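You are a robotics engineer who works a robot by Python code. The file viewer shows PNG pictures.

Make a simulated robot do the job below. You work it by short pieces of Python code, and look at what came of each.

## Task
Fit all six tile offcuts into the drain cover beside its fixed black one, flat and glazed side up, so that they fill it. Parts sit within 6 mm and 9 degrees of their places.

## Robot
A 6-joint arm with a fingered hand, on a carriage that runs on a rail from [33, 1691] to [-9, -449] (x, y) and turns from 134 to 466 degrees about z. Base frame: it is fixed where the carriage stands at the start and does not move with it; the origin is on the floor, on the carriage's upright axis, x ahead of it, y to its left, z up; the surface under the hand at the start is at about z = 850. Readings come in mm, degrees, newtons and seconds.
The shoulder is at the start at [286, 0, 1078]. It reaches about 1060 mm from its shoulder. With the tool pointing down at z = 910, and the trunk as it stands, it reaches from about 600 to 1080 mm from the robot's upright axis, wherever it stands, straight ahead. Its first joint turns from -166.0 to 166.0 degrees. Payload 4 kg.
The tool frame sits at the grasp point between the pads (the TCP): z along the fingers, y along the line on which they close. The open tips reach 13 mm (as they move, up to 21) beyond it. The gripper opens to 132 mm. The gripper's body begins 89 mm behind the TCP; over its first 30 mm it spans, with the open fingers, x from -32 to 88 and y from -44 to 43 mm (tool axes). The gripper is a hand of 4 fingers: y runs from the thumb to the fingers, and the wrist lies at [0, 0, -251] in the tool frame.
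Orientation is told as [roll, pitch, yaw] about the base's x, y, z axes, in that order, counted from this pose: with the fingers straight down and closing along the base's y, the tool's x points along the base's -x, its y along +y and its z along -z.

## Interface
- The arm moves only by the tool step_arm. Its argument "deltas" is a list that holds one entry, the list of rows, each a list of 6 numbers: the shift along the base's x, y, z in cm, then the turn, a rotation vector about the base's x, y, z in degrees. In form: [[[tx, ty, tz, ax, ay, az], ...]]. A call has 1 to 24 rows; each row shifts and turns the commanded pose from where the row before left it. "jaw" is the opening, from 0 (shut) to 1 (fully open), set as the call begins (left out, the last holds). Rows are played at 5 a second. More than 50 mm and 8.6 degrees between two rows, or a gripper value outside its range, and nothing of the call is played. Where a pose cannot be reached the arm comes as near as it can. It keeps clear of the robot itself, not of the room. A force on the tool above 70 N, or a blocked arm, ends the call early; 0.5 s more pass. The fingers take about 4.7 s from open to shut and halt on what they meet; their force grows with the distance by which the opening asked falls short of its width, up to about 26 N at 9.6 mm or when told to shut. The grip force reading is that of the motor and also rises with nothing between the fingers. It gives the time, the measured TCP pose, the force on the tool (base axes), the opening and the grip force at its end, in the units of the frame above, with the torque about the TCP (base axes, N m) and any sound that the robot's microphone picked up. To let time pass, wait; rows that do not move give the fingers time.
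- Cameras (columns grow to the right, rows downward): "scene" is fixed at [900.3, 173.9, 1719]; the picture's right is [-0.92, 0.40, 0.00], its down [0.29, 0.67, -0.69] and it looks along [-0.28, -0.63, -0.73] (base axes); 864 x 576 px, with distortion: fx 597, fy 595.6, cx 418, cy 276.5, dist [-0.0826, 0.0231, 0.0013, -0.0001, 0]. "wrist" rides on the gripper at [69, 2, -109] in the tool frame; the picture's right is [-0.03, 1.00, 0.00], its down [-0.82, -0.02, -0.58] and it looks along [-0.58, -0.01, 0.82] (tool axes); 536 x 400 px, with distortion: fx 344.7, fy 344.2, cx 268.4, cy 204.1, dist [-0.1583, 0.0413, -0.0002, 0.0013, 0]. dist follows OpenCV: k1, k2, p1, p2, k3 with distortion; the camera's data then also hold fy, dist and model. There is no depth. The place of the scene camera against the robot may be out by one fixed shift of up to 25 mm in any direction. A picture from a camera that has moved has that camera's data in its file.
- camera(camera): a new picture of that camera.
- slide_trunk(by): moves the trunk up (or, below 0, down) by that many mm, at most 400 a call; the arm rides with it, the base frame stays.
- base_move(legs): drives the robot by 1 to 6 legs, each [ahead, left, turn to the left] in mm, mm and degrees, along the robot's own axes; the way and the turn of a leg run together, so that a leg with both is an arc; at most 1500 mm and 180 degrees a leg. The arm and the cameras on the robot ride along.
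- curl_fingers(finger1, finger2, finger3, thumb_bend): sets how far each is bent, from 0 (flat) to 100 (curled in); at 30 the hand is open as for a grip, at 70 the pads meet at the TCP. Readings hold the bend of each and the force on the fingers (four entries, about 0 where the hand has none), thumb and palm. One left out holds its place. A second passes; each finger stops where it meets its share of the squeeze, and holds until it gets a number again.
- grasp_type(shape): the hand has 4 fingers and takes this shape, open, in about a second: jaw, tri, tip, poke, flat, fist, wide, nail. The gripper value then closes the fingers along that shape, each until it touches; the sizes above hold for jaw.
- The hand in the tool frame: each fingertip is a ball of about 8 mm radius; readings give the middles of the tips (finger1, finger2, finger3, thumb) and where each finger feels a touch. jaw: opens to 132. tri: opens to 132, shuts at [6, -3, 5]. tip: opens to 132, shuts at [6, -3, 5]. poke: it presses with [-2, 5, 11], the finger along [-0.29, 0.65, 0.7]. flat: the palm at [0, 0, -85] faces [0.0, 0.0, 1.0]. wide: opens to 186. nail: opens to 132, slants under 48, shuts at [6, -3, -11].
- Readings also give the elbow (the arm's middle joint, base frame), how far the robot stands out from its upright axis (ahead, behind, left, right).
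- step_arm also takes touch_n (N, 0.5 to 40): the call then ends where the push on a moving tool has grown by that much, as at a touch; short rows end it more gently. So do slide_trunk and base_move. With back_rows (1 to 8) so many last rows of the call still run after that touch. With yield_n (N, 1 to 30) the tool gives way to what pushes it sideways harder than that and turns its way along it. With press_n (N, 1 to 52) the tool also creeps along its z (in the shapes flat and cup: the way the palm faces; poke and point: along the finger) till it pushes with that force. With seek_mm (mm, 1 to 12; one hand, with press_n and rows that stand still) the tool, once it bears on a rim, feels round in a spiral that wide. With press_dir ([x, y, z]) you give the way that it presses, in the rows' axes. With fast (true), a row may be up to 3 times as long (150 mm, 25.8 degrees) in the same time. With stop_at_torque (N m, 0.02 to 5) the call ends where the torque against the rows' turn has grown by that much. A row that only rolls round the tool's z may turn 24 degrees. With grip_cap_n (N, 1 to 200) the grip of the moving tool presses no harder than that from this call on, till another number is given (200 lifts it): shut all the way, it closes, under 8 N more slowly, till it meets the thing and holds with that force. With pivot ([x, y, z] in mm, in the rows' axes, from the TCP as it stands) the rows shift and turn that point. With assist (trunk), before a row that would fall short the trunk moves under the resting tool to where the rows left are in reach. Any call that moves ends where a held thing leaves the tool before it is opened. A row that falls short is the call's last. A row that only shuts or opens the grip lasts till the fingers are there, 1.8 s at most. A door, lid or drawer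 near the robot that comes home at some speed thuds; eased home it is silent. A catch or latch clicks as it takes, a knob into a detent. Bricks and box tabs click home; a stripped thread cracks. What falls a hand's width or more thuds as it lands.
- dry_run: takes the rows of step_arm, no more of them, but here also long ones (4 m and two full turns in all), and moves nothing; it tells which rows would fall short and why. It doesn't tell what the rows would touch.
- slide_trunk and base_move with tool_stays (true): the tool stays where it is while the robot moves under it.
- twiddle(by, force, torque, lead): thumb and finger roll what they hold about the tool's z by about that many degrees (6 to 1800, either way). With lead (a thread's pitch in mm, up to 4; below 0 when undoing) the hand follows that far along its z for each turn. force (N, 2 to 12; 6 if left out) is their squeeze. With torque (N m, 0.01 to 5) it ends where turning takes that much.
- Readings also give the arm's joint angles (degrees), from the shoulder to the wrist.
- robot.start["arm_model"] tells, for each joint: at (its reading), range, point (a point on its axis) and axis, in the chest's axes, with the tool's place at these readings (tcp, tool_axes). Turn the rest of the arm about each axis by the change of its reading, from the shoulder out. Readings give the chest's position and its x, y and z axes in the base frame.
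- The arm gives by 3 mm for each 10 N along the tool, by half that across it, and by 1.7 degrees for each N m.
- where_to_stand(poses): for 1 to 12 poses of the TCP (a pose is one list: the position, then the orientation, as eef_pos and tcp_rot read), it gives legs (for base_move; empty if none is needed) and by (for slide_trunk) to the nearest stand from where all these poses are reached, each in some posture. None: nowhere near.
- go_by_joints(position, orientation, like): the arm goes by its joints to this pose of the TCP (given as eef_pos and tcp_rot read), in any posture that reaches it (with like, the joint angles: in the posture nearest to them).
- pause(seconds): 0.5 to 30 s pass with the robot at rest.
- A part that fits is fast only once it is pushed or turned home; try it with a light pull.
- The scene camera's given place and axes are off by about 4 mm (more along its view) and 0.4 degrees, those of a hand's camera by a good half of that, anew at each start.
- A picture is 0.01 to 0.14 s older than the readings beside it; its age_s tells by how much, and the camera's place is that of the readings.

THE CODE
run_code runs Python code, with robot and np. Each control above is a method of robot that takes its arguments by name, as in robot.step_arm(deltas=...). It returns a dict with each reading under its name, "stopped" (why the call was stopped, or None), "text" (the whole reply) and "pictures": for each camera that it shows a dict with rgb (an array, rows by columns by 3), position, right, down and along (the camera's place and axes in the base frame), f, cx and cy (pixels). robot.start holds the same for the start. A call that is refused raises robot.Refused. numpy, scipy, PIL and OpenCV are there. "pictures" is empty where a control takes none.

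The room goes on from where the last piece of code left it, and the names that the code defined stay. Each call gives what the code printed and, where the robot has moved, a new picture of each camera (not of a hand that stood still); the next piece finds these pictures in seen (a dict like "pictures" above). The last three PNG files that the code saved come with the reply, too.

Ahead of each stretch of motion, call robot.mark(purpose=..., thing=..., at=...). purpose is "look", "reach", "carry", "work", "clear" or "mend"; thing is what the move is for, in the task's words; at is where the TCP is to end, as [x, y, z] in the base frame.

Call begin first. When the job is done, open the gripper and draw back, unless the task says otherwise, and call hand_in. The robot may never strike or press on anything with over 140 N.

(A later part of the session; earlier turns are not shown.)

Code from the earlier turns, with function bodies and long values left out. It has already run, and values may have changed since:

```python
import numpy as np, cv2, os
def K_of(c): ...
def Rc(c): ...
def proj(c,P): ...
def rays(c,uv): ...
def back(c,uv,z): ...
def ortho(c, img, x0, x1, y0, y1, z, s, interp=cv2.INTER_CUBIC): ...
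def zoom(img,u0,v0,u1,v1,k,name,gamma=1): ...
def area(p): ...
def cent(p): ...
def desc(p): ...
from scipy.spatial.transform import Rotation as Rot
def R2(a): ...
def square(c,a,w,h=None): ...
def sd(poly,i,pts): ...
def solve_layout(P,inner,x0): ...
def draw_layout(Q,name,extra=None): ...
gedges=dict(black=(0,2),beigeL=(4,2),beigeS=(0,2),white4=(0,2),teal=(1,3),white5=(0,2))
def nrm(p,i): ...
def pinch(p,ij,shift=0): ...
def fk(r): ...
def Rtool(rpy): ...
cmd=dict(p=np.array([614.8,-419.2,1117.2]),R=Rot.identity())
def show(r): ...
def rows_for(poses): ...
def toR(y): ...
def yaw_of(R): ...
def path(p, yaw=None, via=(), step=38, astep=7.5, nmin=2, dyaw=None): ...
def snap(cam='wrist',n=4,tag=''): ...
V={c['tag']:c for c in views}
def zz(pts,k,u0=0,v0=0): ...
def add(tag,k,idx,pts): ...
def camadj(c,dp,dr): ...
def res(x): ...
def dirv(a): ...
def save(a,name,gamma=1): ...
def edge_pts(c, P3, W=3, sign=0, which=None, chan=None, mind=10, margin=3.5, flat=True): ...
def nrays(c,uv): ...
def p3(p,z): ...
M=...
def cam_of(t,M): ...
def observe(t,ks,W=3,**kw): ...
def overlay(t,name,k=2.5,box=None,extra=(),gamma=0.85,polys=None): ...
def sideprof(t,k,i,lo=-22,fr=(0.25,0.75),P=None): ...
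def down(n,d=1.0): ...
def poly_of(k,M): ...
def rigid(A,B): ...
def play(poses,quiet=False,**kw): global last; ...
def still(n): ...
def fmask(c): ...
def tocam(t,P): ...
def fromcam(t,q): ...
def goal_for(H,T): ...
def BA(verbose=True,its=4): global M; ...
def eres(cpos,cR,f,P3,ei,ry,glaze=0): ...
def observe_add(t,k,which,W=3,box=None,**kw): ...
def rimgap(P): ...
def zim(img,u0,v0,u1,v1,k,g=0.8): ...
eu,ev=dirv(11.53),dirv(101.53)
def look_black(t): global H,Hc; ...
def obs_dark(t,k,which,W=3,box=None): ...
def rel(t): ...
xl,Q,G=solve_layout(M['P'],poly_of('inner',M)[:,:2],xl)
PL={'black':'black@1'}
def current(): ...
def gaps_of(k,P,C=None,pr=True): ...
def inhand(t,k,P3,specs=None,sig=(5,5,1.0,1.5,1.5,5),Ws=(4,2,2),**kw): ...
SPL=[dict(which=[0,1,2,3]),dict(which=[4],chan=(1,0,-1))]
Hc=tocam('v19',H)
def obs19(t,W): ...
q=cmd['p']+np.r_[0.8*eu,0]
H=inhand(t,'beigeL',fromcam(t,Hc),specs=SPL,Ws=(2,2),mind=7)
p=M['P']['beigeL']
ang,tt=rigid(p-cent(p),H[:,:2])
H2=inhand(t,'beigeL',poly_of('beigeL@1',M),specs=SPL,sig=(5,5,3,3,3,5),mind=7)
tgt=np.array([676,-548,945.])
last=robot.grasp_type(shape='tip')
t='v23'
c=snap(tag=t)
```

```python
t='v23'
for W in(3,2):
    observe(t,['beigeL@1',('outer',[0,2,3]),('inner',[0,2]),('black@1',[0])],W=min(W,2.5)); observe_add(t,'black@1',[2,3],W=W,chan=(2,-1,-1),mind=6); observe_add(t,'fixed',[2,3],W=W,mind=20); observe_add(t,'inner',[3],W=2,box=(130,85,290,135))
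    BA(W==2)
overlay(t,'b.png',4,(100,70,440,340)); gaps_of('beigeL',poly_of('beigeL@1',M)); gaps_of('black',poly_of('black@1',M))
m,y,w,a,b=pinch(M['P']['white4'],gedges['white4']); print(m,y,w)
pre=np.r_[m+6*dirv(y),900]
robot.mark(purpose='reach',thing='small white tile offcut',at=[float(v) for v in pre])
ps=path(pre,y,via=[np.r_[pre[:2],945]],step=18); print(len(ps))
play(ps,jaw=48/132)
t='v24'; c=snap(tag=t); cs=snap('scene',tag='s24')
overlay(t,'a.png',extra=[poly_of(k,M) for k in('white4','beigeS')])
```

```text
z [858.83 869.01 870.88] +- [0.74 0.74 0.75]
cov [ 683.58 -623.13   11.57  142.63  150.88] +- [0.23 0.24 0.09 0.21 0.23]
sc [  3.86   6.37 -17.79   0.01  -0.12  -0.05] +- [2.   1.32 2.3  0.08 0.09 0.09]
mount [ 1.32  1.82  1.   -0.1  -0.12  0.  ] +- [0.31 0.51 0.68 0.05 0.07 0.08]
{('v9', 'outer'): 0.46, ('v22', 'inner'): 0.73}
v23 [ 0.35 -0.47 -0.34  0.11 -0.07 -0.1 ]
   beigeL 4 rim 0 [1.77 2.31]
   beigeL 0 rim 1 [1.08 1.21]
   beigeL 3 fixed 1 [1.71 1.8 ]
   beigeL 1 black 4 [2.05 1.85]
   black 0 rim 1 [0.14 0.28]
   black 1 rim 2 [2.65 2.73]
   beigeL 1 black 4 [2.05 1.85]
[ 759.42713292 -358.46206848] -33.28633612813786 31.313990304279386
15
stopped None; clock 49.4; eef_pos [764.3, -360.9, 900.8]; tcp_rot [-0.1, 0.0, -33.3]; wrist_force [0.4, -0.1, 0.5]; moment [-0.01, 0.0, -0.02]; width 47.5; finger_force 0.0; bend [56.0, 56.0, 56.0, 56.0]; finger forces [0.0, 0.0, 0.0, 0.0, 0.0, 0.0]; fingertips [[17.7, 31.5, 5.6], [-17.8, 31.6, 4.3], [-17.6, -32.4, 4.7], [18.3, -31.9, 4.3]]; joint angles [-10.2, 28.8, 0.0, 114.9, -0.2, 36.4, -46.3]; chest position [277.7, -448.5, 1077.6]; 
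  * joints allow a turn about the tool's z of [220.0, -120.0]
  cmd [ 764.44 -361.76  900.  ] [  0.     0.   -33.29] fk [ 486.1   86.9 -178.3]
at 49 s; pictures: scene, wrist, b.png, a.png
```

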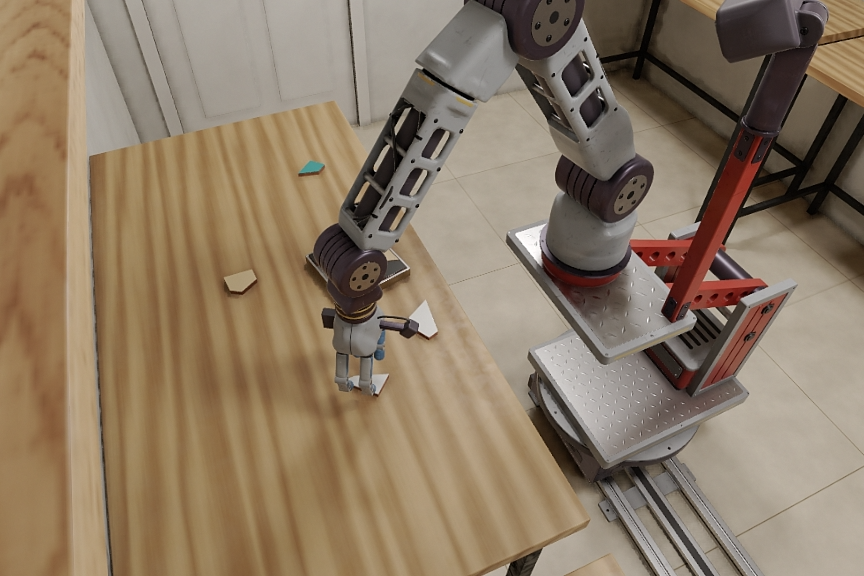

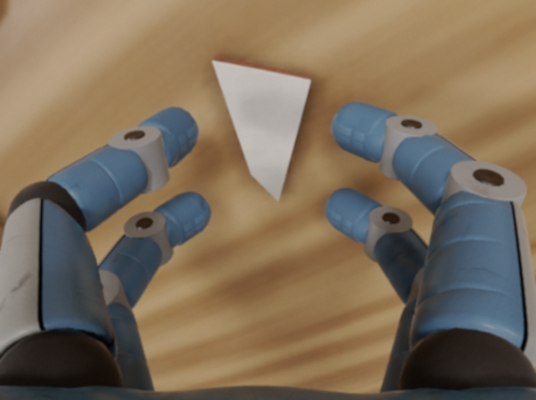

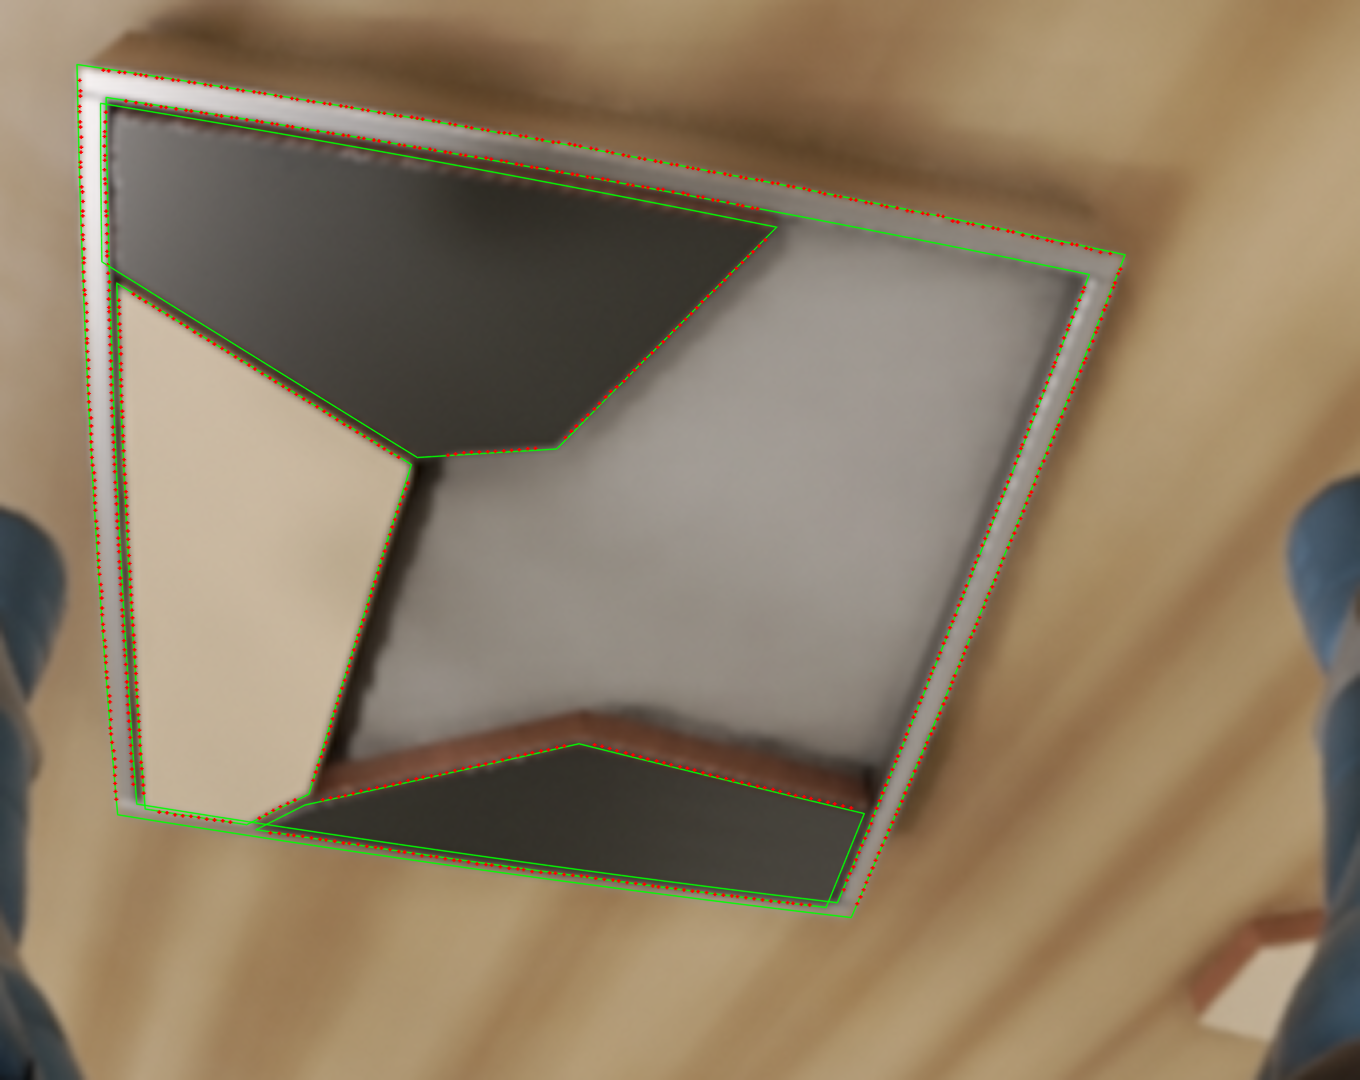

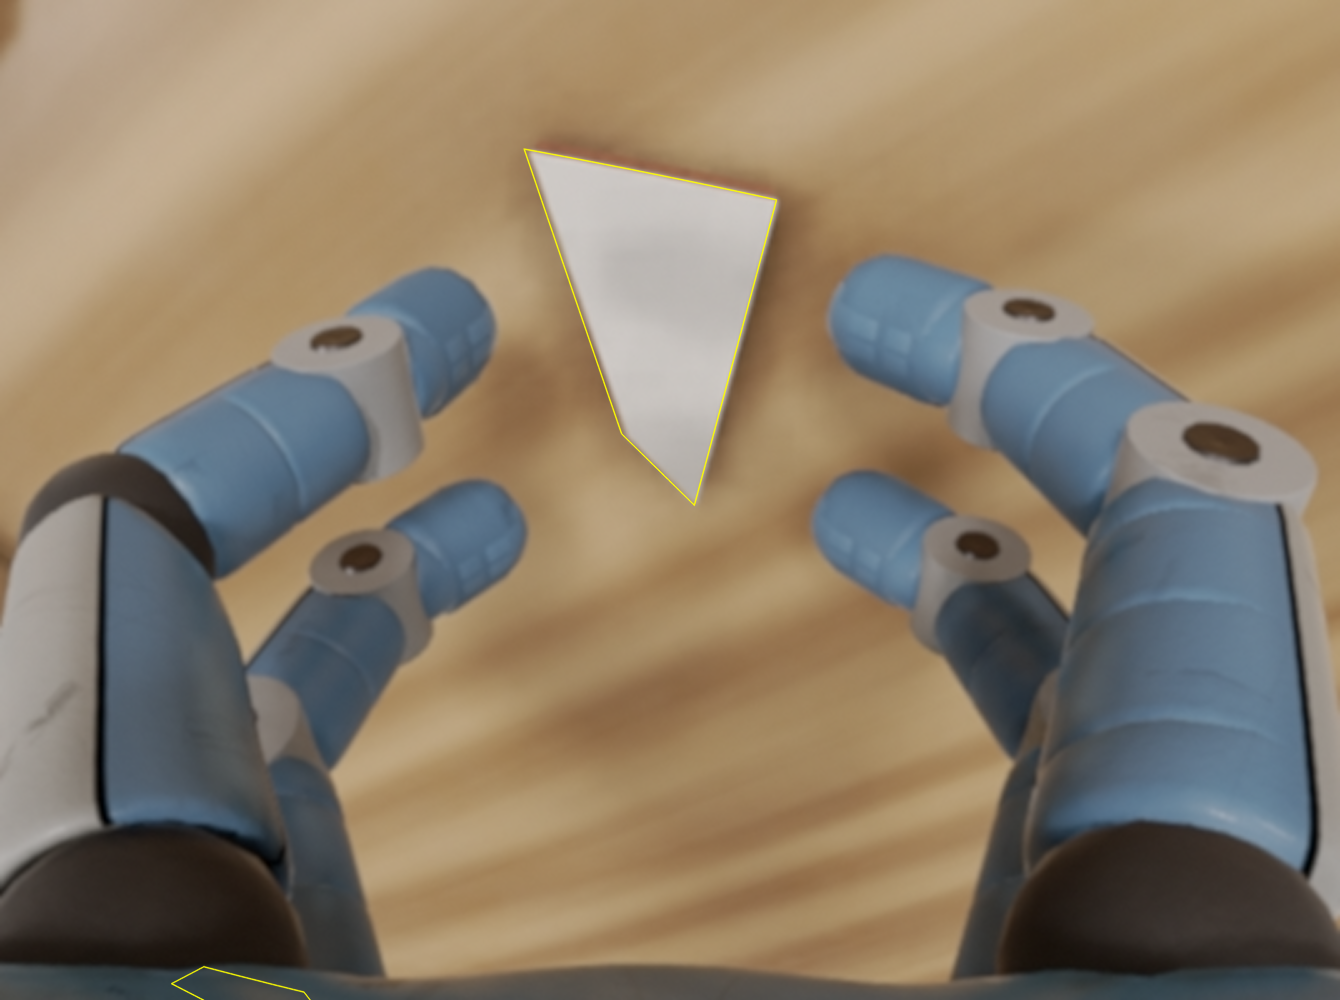

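```python
t='v24'
for W in(3,2): observe(t,['white4'],W=W); BA(W==2)
m,y,w,a,b=pinch(M['P']['white4'],gedges['white4']); print(m,y,w,rel(t))
last=robot.curl_fingers(finger1=57,thumb_bend=57); show(last); print(last['shape'])
c=snap(tag='v25'); save(np.vstack([zim(V['v24']['rgb'],120,80,420,250,4),zim(c['rgb'],120,80,420,250,4)]),'a.png')
```

```text
z [858.82 869.01 870.87] +- [0.74 0.74 0.75]
cov [ 683.57 -623.11   11.56  142.69  150.94] +- [0.22 0.23 0.08 0.19 0.21]
sc [  4.05   6.64 -17.48   0.01  -0.12  -0.06] +- [1.91 1.2  2.22 0.08 0.09 0.08]
mount [ 1.29  1.81  0.91 -0.1  -0.12  0.01] +- [0.3  0.5  0.66 0.05 0.07 0.07]
{('v9', 'outer'): 0.46, ('v22', 'inner'): 0.73}
v24 [-0.24 -0.25  0.18 -0.02  0.02  0.  ]
[ 759.54850749 -358.32830941] -33.162197066671965 31.065316025640357 [-67.7   3.7 110. ]
stopped None; clock 50.3; eef_pos [764.3, -361.2, 900.8]; tcp_rot [-0.1, -0.1, -33.5]; wrist_force [-0.3, -0.7, 0.6]; moment [0.0, 0.02, 0.04]; width 47.6; finger_force 0.1; bend [56.0, 56.0, 56.0, 56.0]; finger forces [0.1, 0.0, 0.0, 0.1, 0.0, 0.0]; fingertips [[18.4, 31.1, 5.3], [-17.8, 31.6, 4.3], [-17.6, -32.4, 4.7], [18.0, -31.4, 5.2]]; joint angles [-10.2, 28.7, 0.0, 114.9, -0.2, 36.4, -46.3]; chest position [277.8, -448.5, 1077.5]; 
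  * mean force [-0.05, 0.02, 0.25]
  cmd [ 764.44 -361.76  900.  ] [  0.     0.   -33.29] fk [ 486.4   87.  -177.5]
fingers
at 50 s; pictures: scene, wrist, a.png
```

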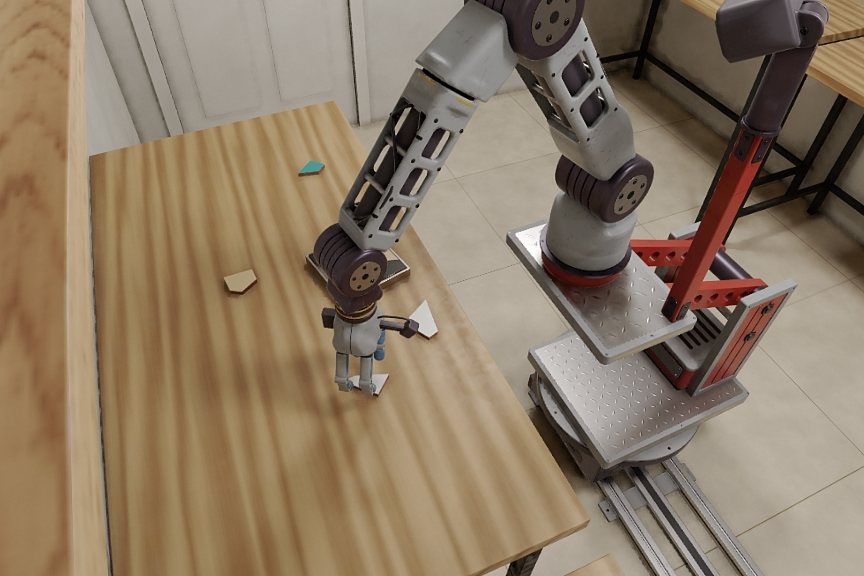

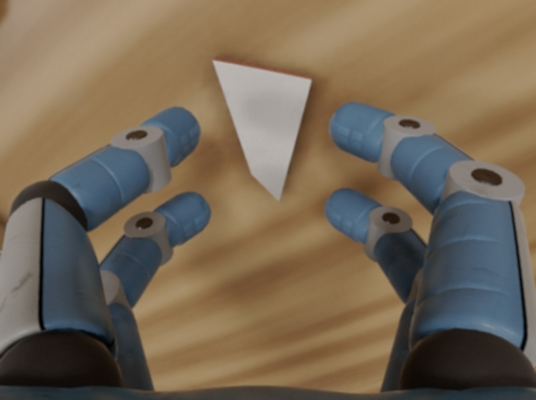

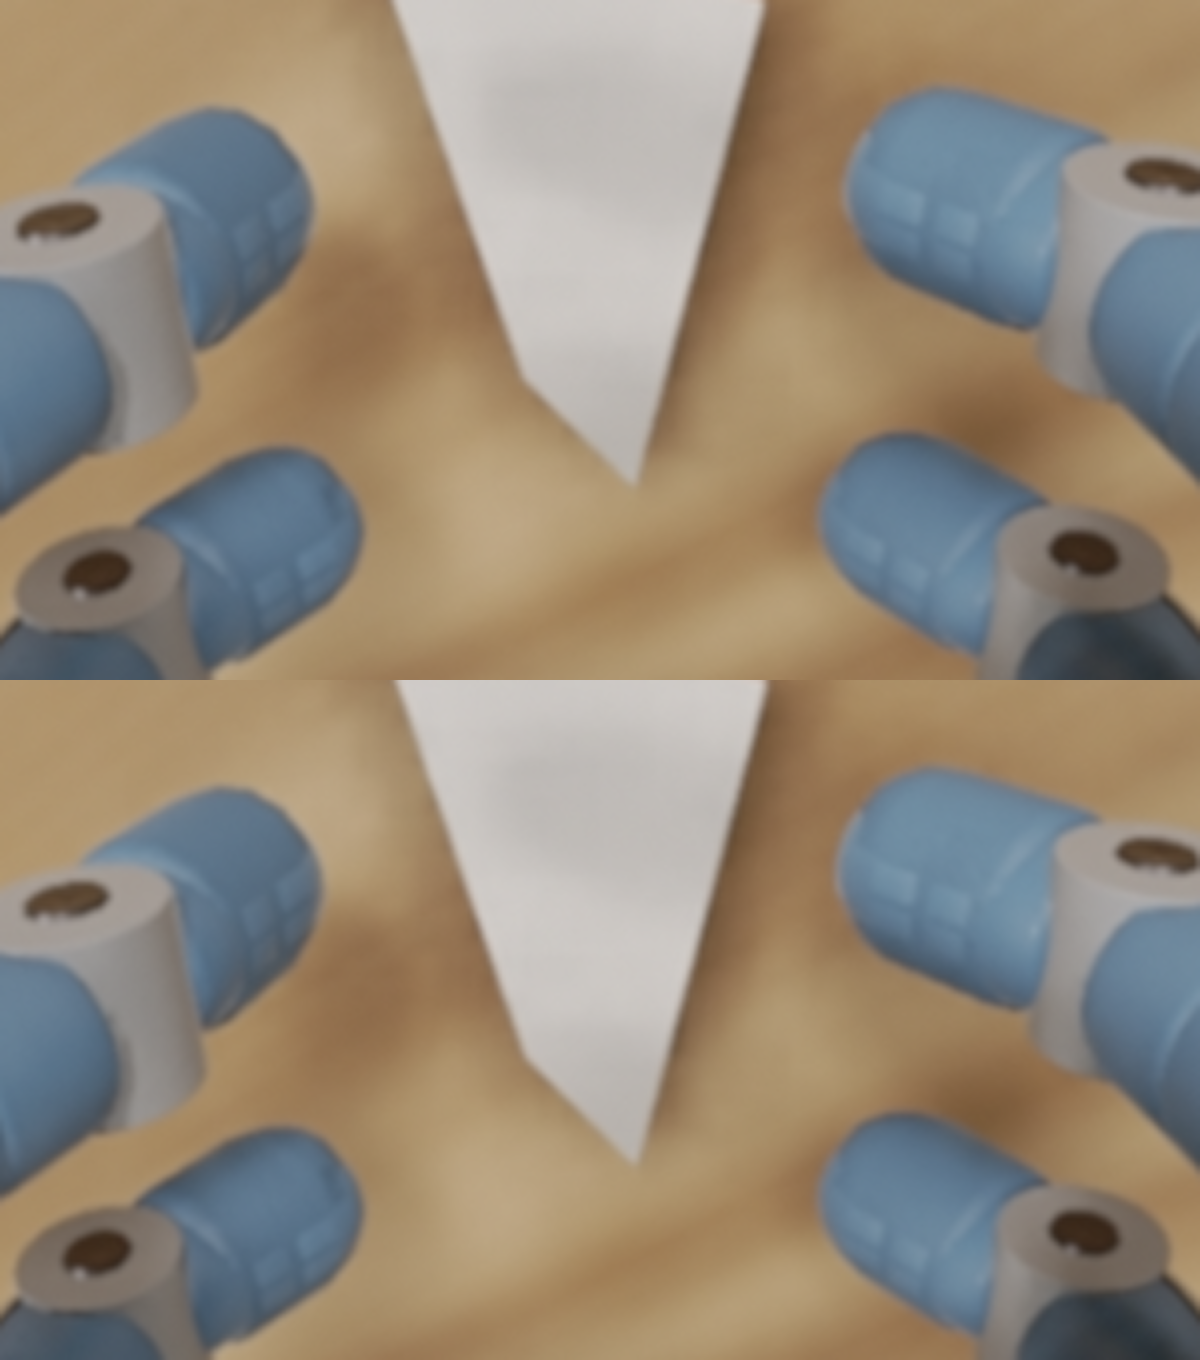

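```python
PITCH=-2.5
def Rp(y): return Rot.from_euler('xyz',[0,PITCH,y],degrees=True)
def tcp_for(pt,R): return np.array(pt)-R.apply([-18,0,-5])
def pinch_pt(): return cmd['p']+cmd['R'].apply([-18,0,-5])
CAMREL=np.array([-67.5,2.9,109.4])
def true_pinch(t):
    R=V[t]['cmd']['R']; return cam_of(t,M)['position']-R.apply(CAMREL)+R.apply([-18,0,-5])
m,y,w,a,b=pinch(M['P']['white4'],gedges['white4'],shift=1.5)
g=tcp_for(np.r_[m,859.2],Rp(y)); print(g)
robot.mark(purpose='reach',thing='small white tile offcut',at=[float(v) for v in g])
play(path(g,Rp(y),via=[g+[0,0,20]],step=12,nmin=4),grip_cap_n=8)
t='v26'; c=snap(tag=t); print(c['position'])
for W in(5,2): observe(t,['white4'],W=W); BA(W==2)
print(rel(t),true_pinch(t),m); overlay(t,'a.png',extra=[p3(np.array([a,b]),859)])
```

```text
[ 775.67553677 -368.86635146  864.98039008]
stopped None; clock 51.8; eef_pos [774.8, -368.5, 864.6]; tcp_rot [0.2, -2.5, -32.9]; wrist_force [-0.2, 0.7, -0.6]; moment [-0.01, 0.0, 0.01]; width 46.8; finger_force 0.3; bend [56.0, 56.0, 56.0, 56.0]; finger forces [0.2, 0.1, 0.0, 0.0, 0.0, 0.0]; fingertips [[18.4, 31.1, 5.3], [-17.8, 31.6, 4.3], [-17.6, -32.4, 4.7], [18.0, -31.4, 5.2]]; joint angles [-9.9, 32.5, 0.0, 115.5, -3.2, 30.2, -44.5]; chest position [277.7, -448.5, 1077.6]; 
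  * joints allow a turn about the tool's z of [210.0, -130.0]
  cmd [ 775.68 -368.87  864.98] [ -0.    -2.5  -33.16] fk [ 496.6   79.5 -212.6]
[ 714.1 -328.4  972.8]
z [858.86 869.03 870.89] +- [0.74 0.74 0.75]
cov [ 683.58 -623.08   11.53  142.66  150.91] +- [0.22 0.23 0.08 0.18 0.19]
sc [  4.36   6.37 -17.53   0.02  -0.12  -0.08] +- [1.86 1.13 2.17 0.08 0.09 0.07]
mount [ 1.34  1.75  0.91 -0.11 -0.13  0.03] +- [0.29 0.5  0.66 0.05 0.07 0.07]
{('v9', 'outer'): 0.46, ('v22', 'inner'): 0.73}
v26 [-0.33  0.32 -0.27  0.04  0.04 -0.01]
[-67.4   1.6 110.9] [ 760.12202927 -360.27955532  860.75016466] [ 760.8041956  -359.14882594]
at 52 s; pictures: scene, wrist, a.png
```

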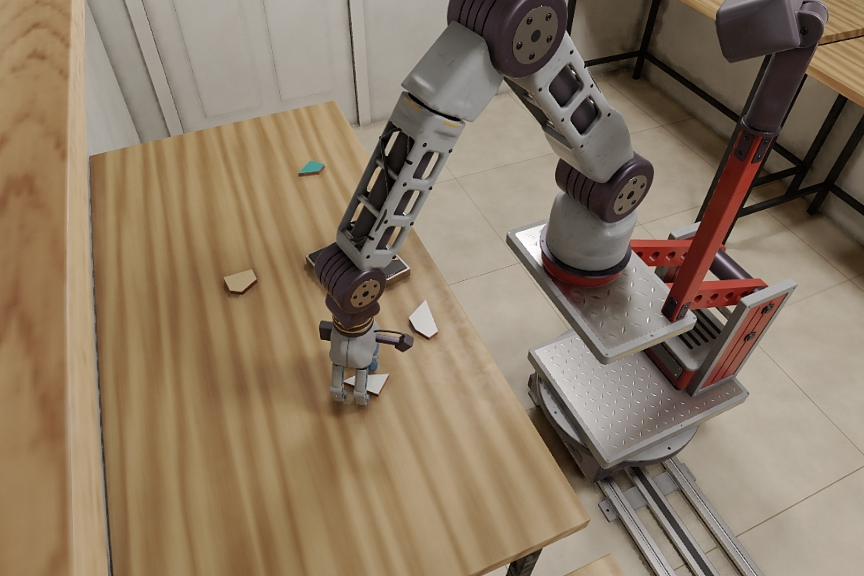

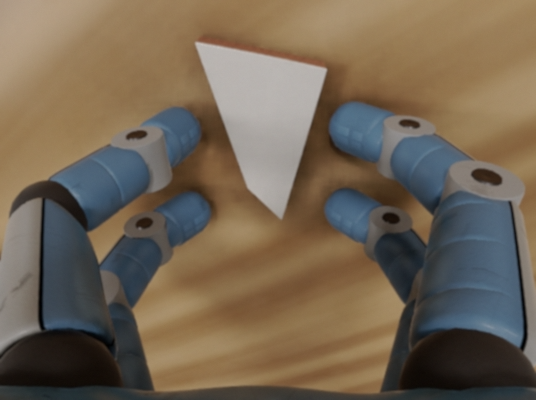

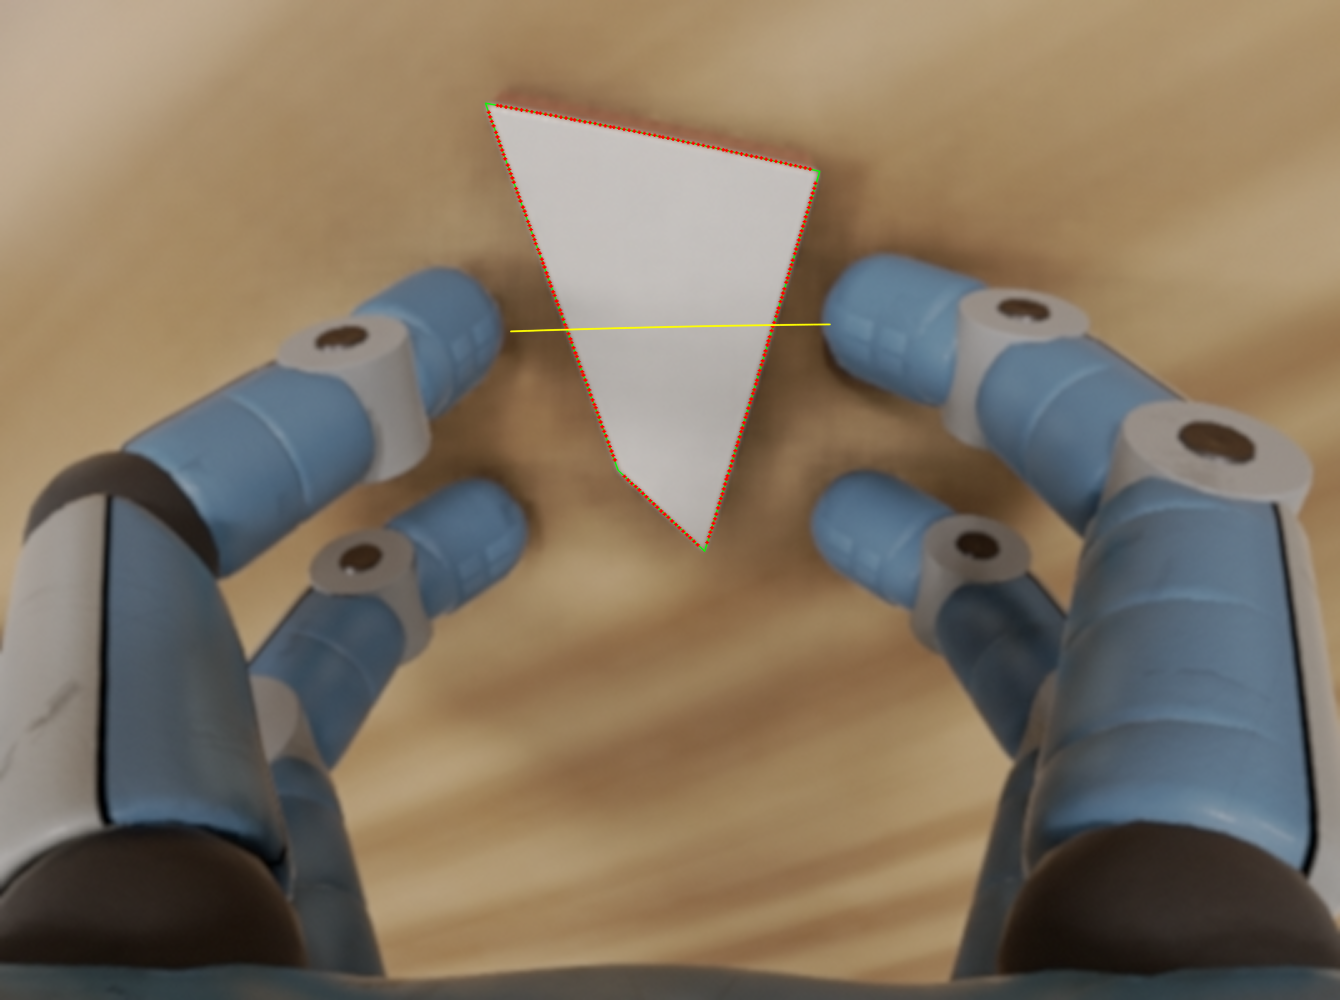

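```python
last=robot.curl_fingers(finger1=66,thumb_bend=66); show(last)
t='v27'; c=snap(tag=t); print(c['position'])
def samepose(t,t0):
    for k in('position','right','down','along'): V[t][k]=V[t0][k]
    M['dv'][t]=M['dv'][t0].copy()
samepose(t,'v26')
H=inhand(t,'white4',poly_of('white4',M),sig=(5,5,1,2,2,5),Ws=(6,2,2)); Hc=tocam(t,H); overlay(t,'a.png',extra=[H]); M['dv'].pop(t)
```

```text
stopped None; clock 52.9; eef_pos [775.8, -367.9, 867.3]; tcp_rot [0.1, -2.5, -32.9]; wrist_force [0.6, 0.9, 3.7]; moment [0.11, -0.02, 0.0]; width 31.9; finger_force 2.2; bend [58.0, 56.0, 56.0, 64.0]; finger forces [3.4, 0.1, 0.1, 0.1, 0.1, 0.0]; fingertips [[17.6, 26.7, 7.0], [-17.8, 31.6, 4.3], [-17.6, -32.4, 4.7], [18.0, -19.5, 6.1]]; joint angles [-9.9, 32.4, 0.0, 115.4, -2.9, 30.4, -44.7]; chest position [277.7, -448.4, 1077.6]; 
  * mean force [0.22, -0.29, 2.57]
  * touch [[23.5, 27.4, 16.2], None, None, None]
  cmd [ 775.68 -368.87  864.98] [ -0.    -2.5  -33.16] fk [ 496.9   80.3 -211.3]
[ 714.5 -327.6  972.6]
inhand v27 [ 1.18  0.8  -1.05 -0.24 -0.02 -0.69] n [54 20 63 64] rms 0.06
at 53 s; pictures: scene, wrist, a.png
```

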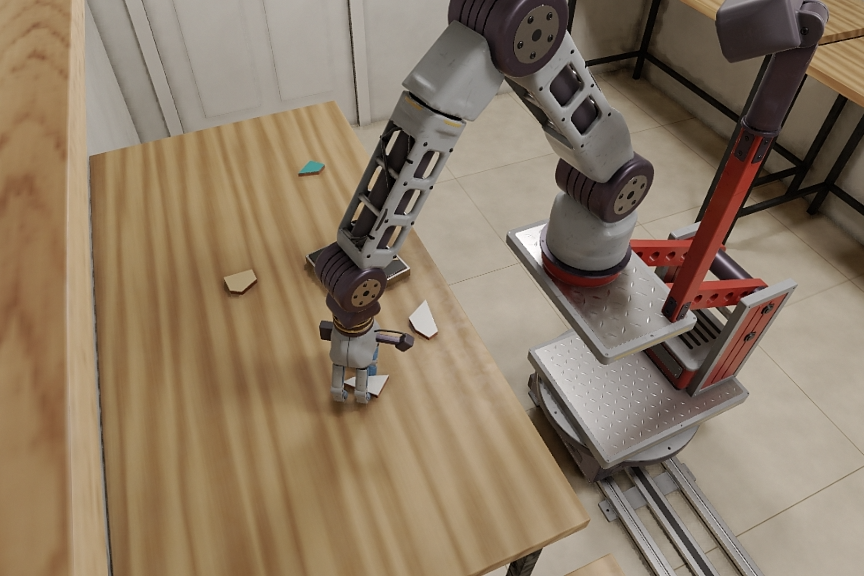

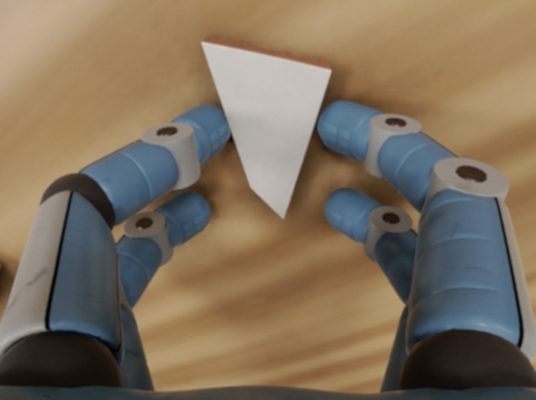

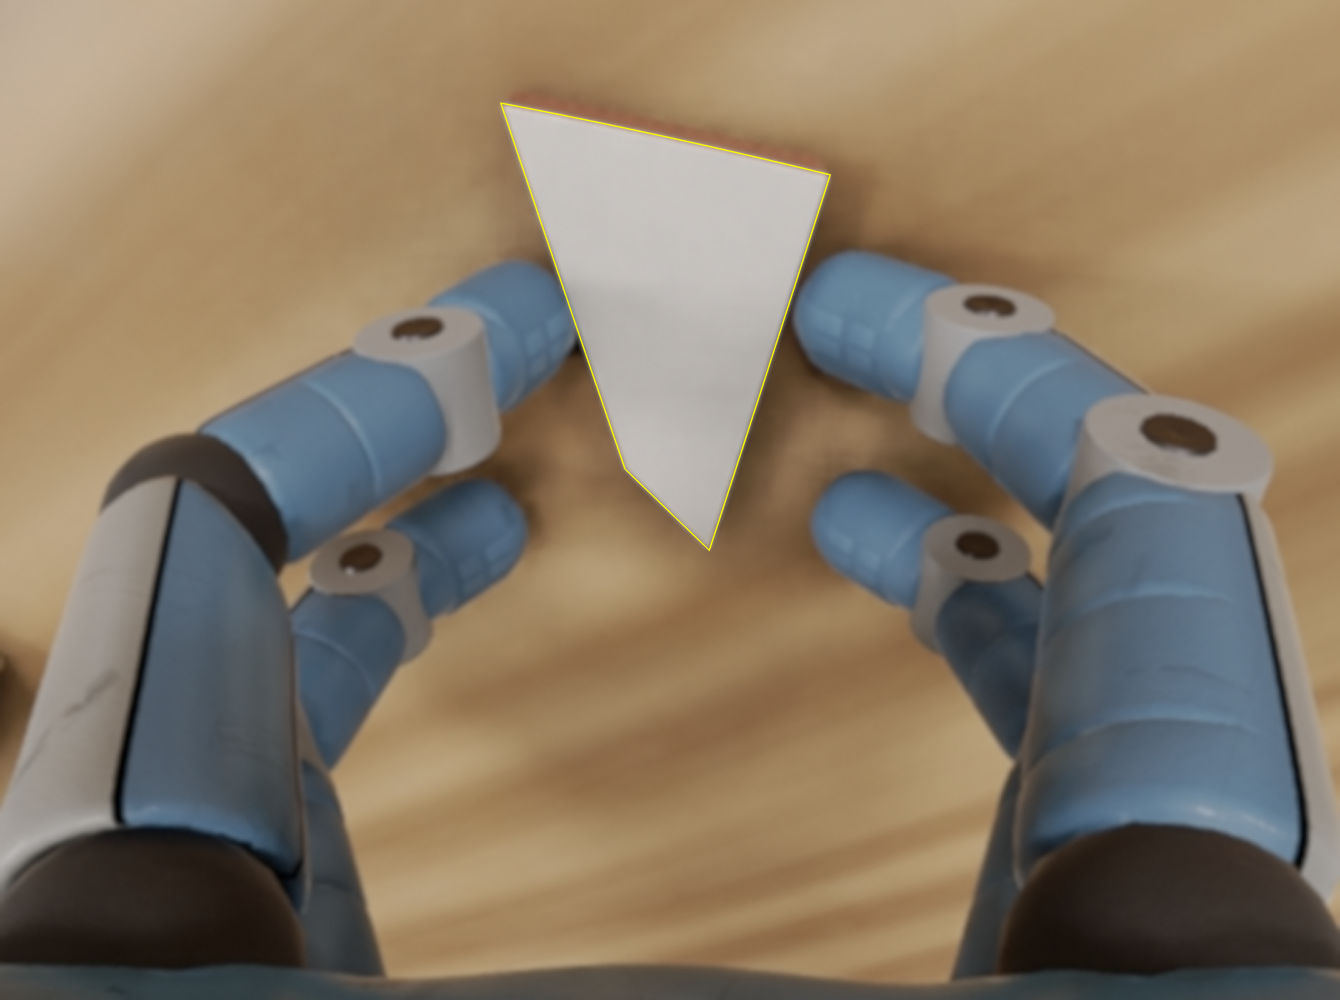

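```python
m,y,w,a,b=pinch(M['P']['white4'],gedges['white4'],shift=7.5); print(m,y,w,((M['P']['white4']-m)@dirv(y)).round(1))
g=np.r_[m+1.5*dirv(y+90),864.8]
robot.mark(purpose='mend',thing='small white tile offcut',at=[float(v) for v in g])
p0,R0=cmd['p'].copy(),cmd['R']
ps=[(p0+[0,0,1.5],R0),(p0+[0,0,2.5],R0),(p0+[0,0,2.5],R0),(0.7*p0+0.3*g+[0,0,2.2],Rot.from_euler('xyz',[0,-1.7,y],degrees=True)),(0.2*p0+0.8*g+[0,0,1.2],Rot.from_euler('xyz',[0,-0.5,y],degrees=True)),(g,toR(y))]
play(ps,jaw=49/132); print(last['shape'])
t='v28'; c=snap(tag=t); print(c['position'])
M['placed']['white4@t1']=np.r_[cent(M['P']['white4']),0]
for W in(6,2): observe(t,['white4@t1'],W=W); BA(W==2)
print(rel(t),cam_of(t,M)['position']); overlay(t,'a.png')
```

```text
[ 766.00755475 -362.49872854] -33.07894137406739 27.455385032212902 [-38.3  19.   36.5 -28.3]
stopped None; clock 54.5; eef_pos [765.8, -362.1, 863.7]; tcp_rot [0.1, 0.0, -32.8]; wrist_force [0.3, 0.0, 0.5]; moment [0.02, 0.02, -0.01]; width 48.2; finger_force 0.1; bend [55.0, 55.0, 55.0, 56.0]; finger forces [0.0, 0.3, 0.0, 0.1, 0.1, 0.1]; fingertips [[17.7, 31.6, 5.2], [-17.8, 31.6, 4.3], [-17.6, -32.4, 4.7], [17.8, -32.4, 4.9]]; joint angles [-10.1, 32.6, 0.0, 115.3, 0.1, 32.0, -47.1]; chest position [277.8, -448.5, 1077.5]; 
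  * touch [None, [-18.2, 33.4, 15.2], None, None]
  * joints allow a turn about the tool's z of [220.0, -120.0]
  cmd [ 766.83 -361.24  864.8 ] [  0.     0.   -33.08] fk [ 488.6   87.3 -212.9]
tip
[ 708.7 -322.3  973.8]
z [858.85 869.03 870.89] +- [0.74 0.74 0.75]
cov [ 683.58 -623.09   11.54  142.67  150.92] +- [0.22 0.23 0.08 0.18 0.19]
sc [  4.3    6.45 -17.53   0.01  -0.12  -0.08] +- [1.86 1.13 2.17 0.08 0.09 0.07]
mount [ 1.33  1.78  0.89 -0.1  -0.13  0.03] +- [0.29 0.5  0.66 0.05 0.07 0.07]
{('v9', 'outer'): 0.46, ('v22', 'inner'): 0.73}
v28 [-0.   -0.    0.55 -0.01 -0.02 -0.  ]
[-68.    2.2 109.9] [ 711.07500129 -322.30650713  974.6552429 ]
at 55 s; pictures: scene, wrist, a.png
```

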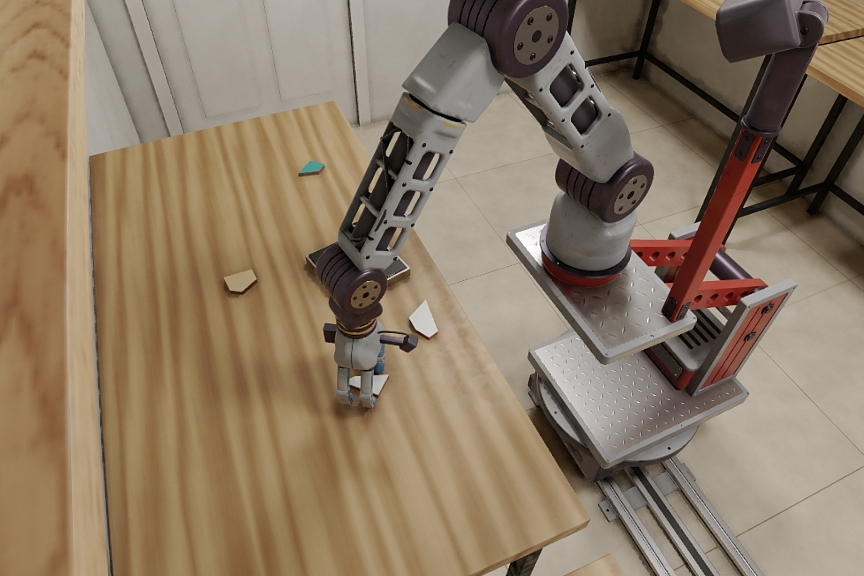

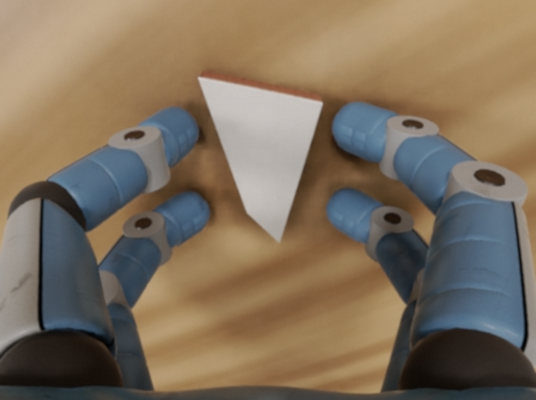

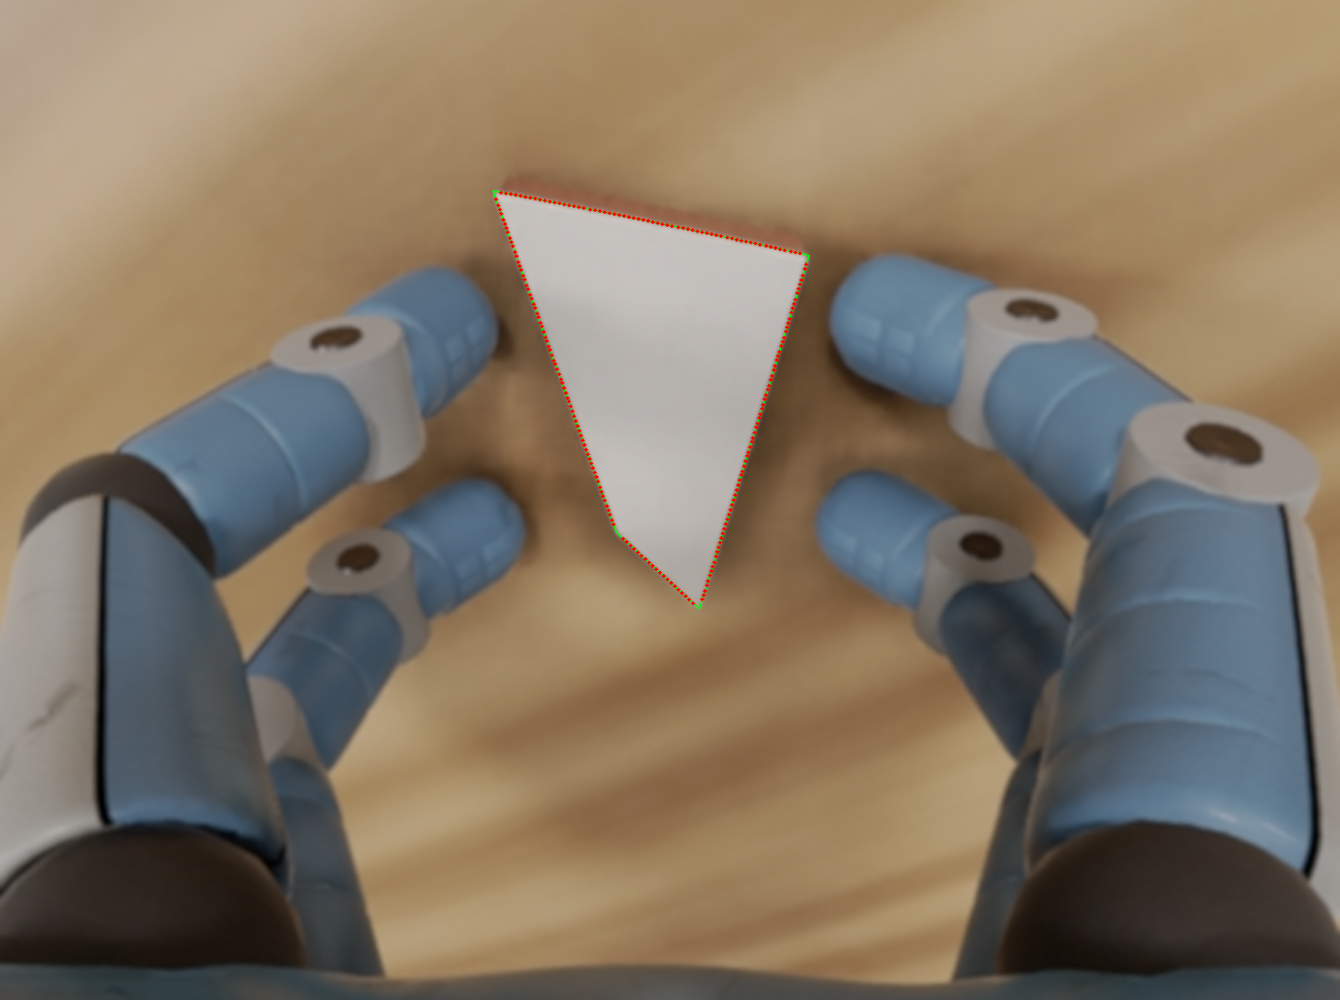

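```python
q=cmd['p']+np.r_[-1.3*dirv(y),1.2]
robot.mark(purpose='reach',thing='small white tile offcut',at=[float(v) for v in q])
play([(q,cmd['R'])]*6,jaw=0,grip_cap_n=8)
t='v29'; c=snap(tag=t); print(c['position'])
H=inhand(t,'white4',poly_of('white4@t1',M),sig=(5,5,1,1,1,5),Ws=(6,2,2)); Hc=tocam(t,H); overlay(t,'a.png',extra=[H])
```

```text
stopped None; clock 56.2; eef_pos [765.4, -361.4, 866.2]; tcp_rot [0.1, 0.0, -32.8]; wrist_force [-0.8, -0.7, 0.3]; moment [0.04, -0.01, -0.03]; width 26.9; finger_force 8.5; bend [59.0, 65.0, 65.0, 60.0]; finger forces [1.6, 2.5, 2.6, 0.0, 1.6, 0.1]; fingertips [[17.5, 26.2, 5.2], [-18.1, 15.5, 6.1], [-18.2, -15.9, 5.0], [17.7, -22.7, 4.5]]; joint angles [-10.3, 32.4, 0.0, 115.4, 0.1, 32.1, -46.9]; chest position [277.8, -448.5, 1077.5]; 
  * mean force [-0.17, 0.01, 0.27]
  * touch [[20.1, 20.2, 6.4], [-17.0, 9.6, 6.0], [-17.0, -9.0, 5.9], [20.1, -17.2, 6.0]]
  * joints allow a turn about the tool's z of [220.0, -120.0]
  cmd [ 765.74 -360.53  866.  ] [  0.     0.   -33.08] fk [ 487.7   88.9 -211.6]
[ 707.  -320.8  975.1]
inhand v29 [-0.82  1.27 -0.87  0.06  0.35 -1.77] n [37 15 34 61] rms 0.08
at 56 s; pictures: scene, wrist, a.png
```

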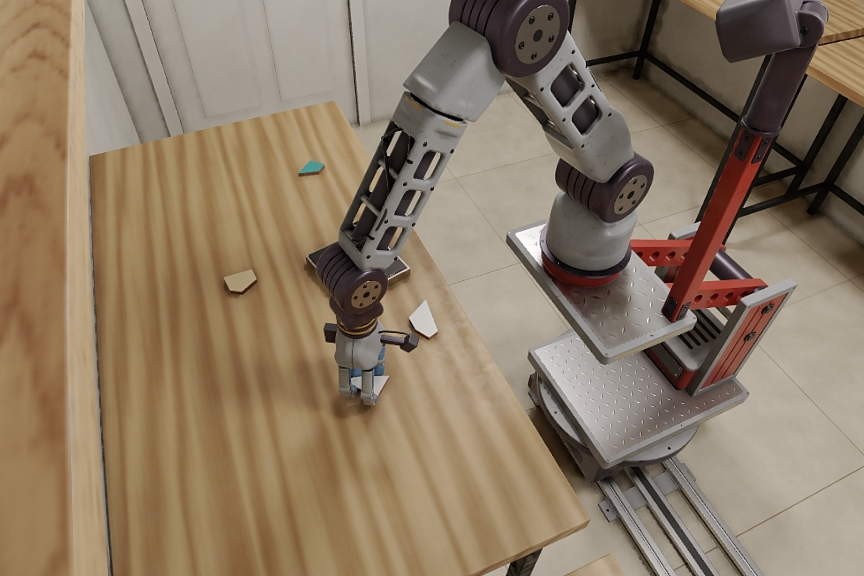

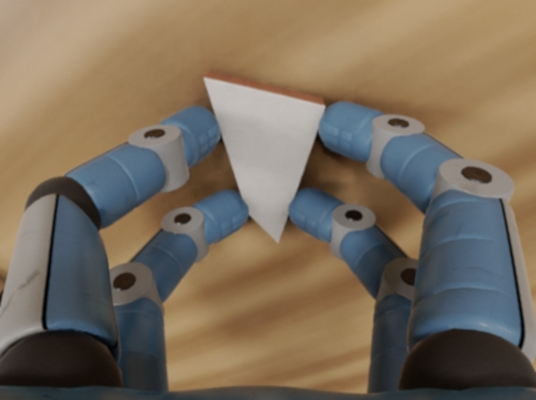

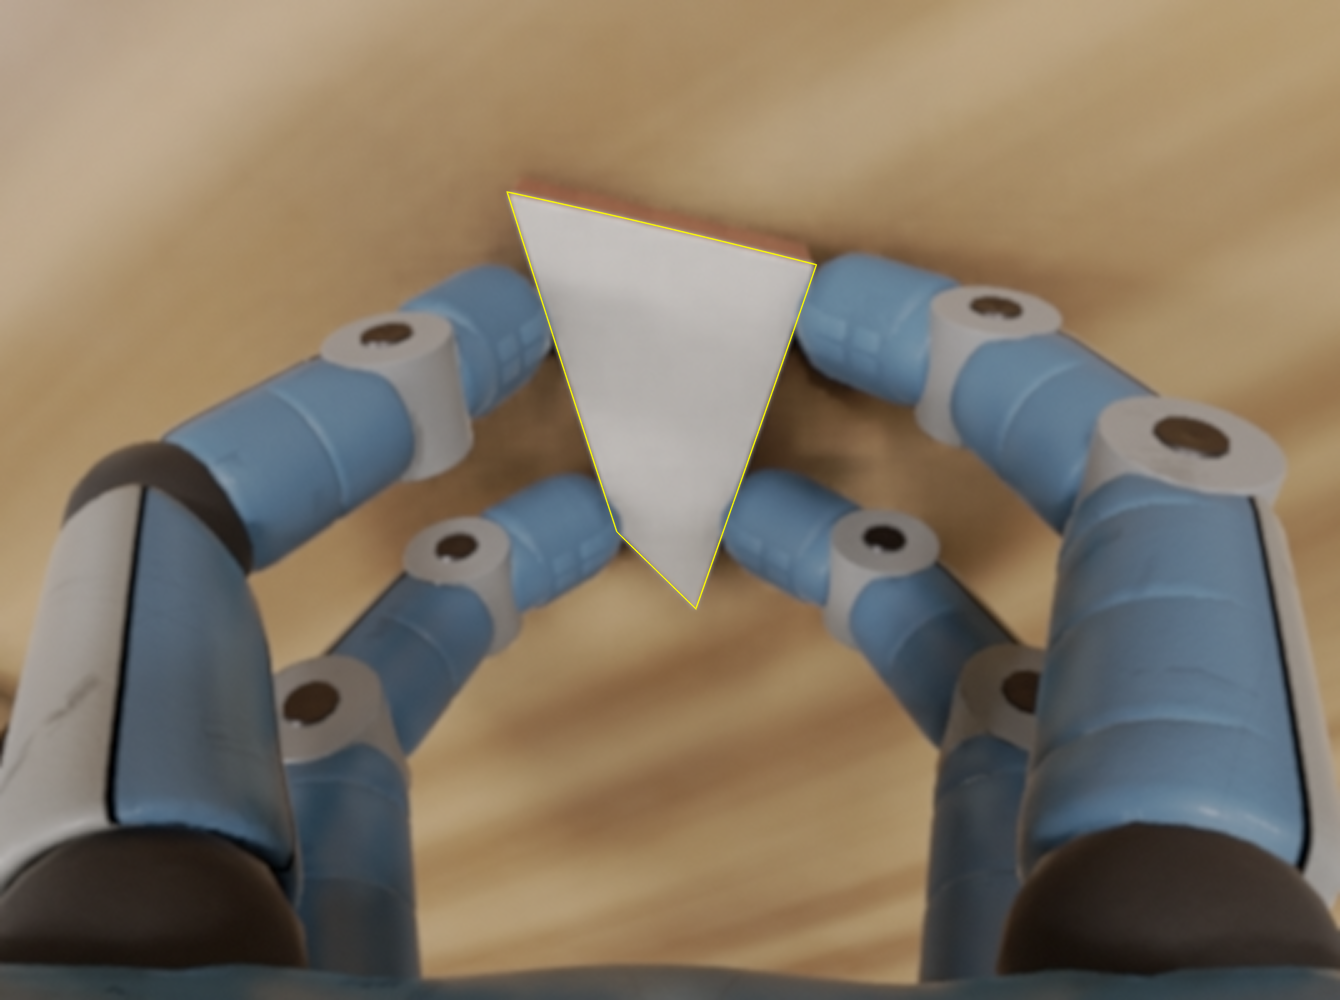

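```python
xl,Q,G=solve_layout(M['P'],poly_of('inner',M)[:,:2],xl); print(xl.round(2)); gaps_of('white4',Q['white4'])
g,gy=goal_for(H,Q['white4']); print(g,gy)
robot.mark(purpose='carry',thing='small white tile offcut',at=[float(g[0]),float(g[1]),883])
ps=still(1)+path(np.r_[g,889],gy,via=[cmd['p']+[0,0,70],np.r_[g,925]],step=28,astep=7.5); print(len(ps))
play(ps)
t='v30'; c=snap(tag=t); print(c['position']); cs=snap('scene',tag='s30')
H=inhand(t,'white4',fromcam(t,Hc))
overlay(t,'a.png',extra=[poly_of(k,M) for k in('inner','outer','fixed','black@1','beigeL@1')]+[H])
```

```text
[ 715.38 -672.48   52.83  636.35 -647.07  110.32  728.96 -627.99    4.37  727.79 -568.31  -32.25  701.16 -589.48   84.86  676.1  -639.39    9.4     1.65
    1.57]
   white4 2 rim 2 [1.59 1.45]
   white4 3 rim 3 [1.51 1.49]
[ 731.19545756 -575.45227069] -63.30005330266561
12
stopped None; clock 59.0; eef_pos [728.5, -576.8, 888.3]; tcp_rot [0.0, 0.3, -63.0]; wrist_force [0.0, 0.5, 0.1]; moment [-0.06, 0.0, 0.01]; width 27.1; finger_force 7.6; bend [60.0, 66.0, 66.0, 61.0]; finger forces [5.8, 6.5, 6.4, 0.0, 6.0, 0.1]; fingertips [[17.0, 25.1, 4.6], [-18.0, 15.1, 4.8], [-18.2, -15.6, 4.9], [17.3, -21.4, 4.9]]; joint angles [15.9, 27.8, 0.0, 119.5, 0.4, 32.9, -43.3]; chest position [277.8, -448.5, 1077.5]; 
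  * touch [[19.6, 19.7, 5.5], [-17.2, 10.4, 4.8], [-17.5, -8.8, 5.2], [18.9, -17.5, 6.7]]
  * joints allow a turn about the tool's z of [210.0, -130.0]
  cmd [ 731.2  -575.45  889.  ] [  0.    0.  -63.3] fk [ 451.5 -127.6 -189.7]
[ 699.7 -513.4  998.1]
inhand v30 [-0.42  0.29  0.73 -1.06  0.02  0.11] n [33 14 22 59] rms 0.11
at 59 s; pictures: scene, wrist, a.png
```

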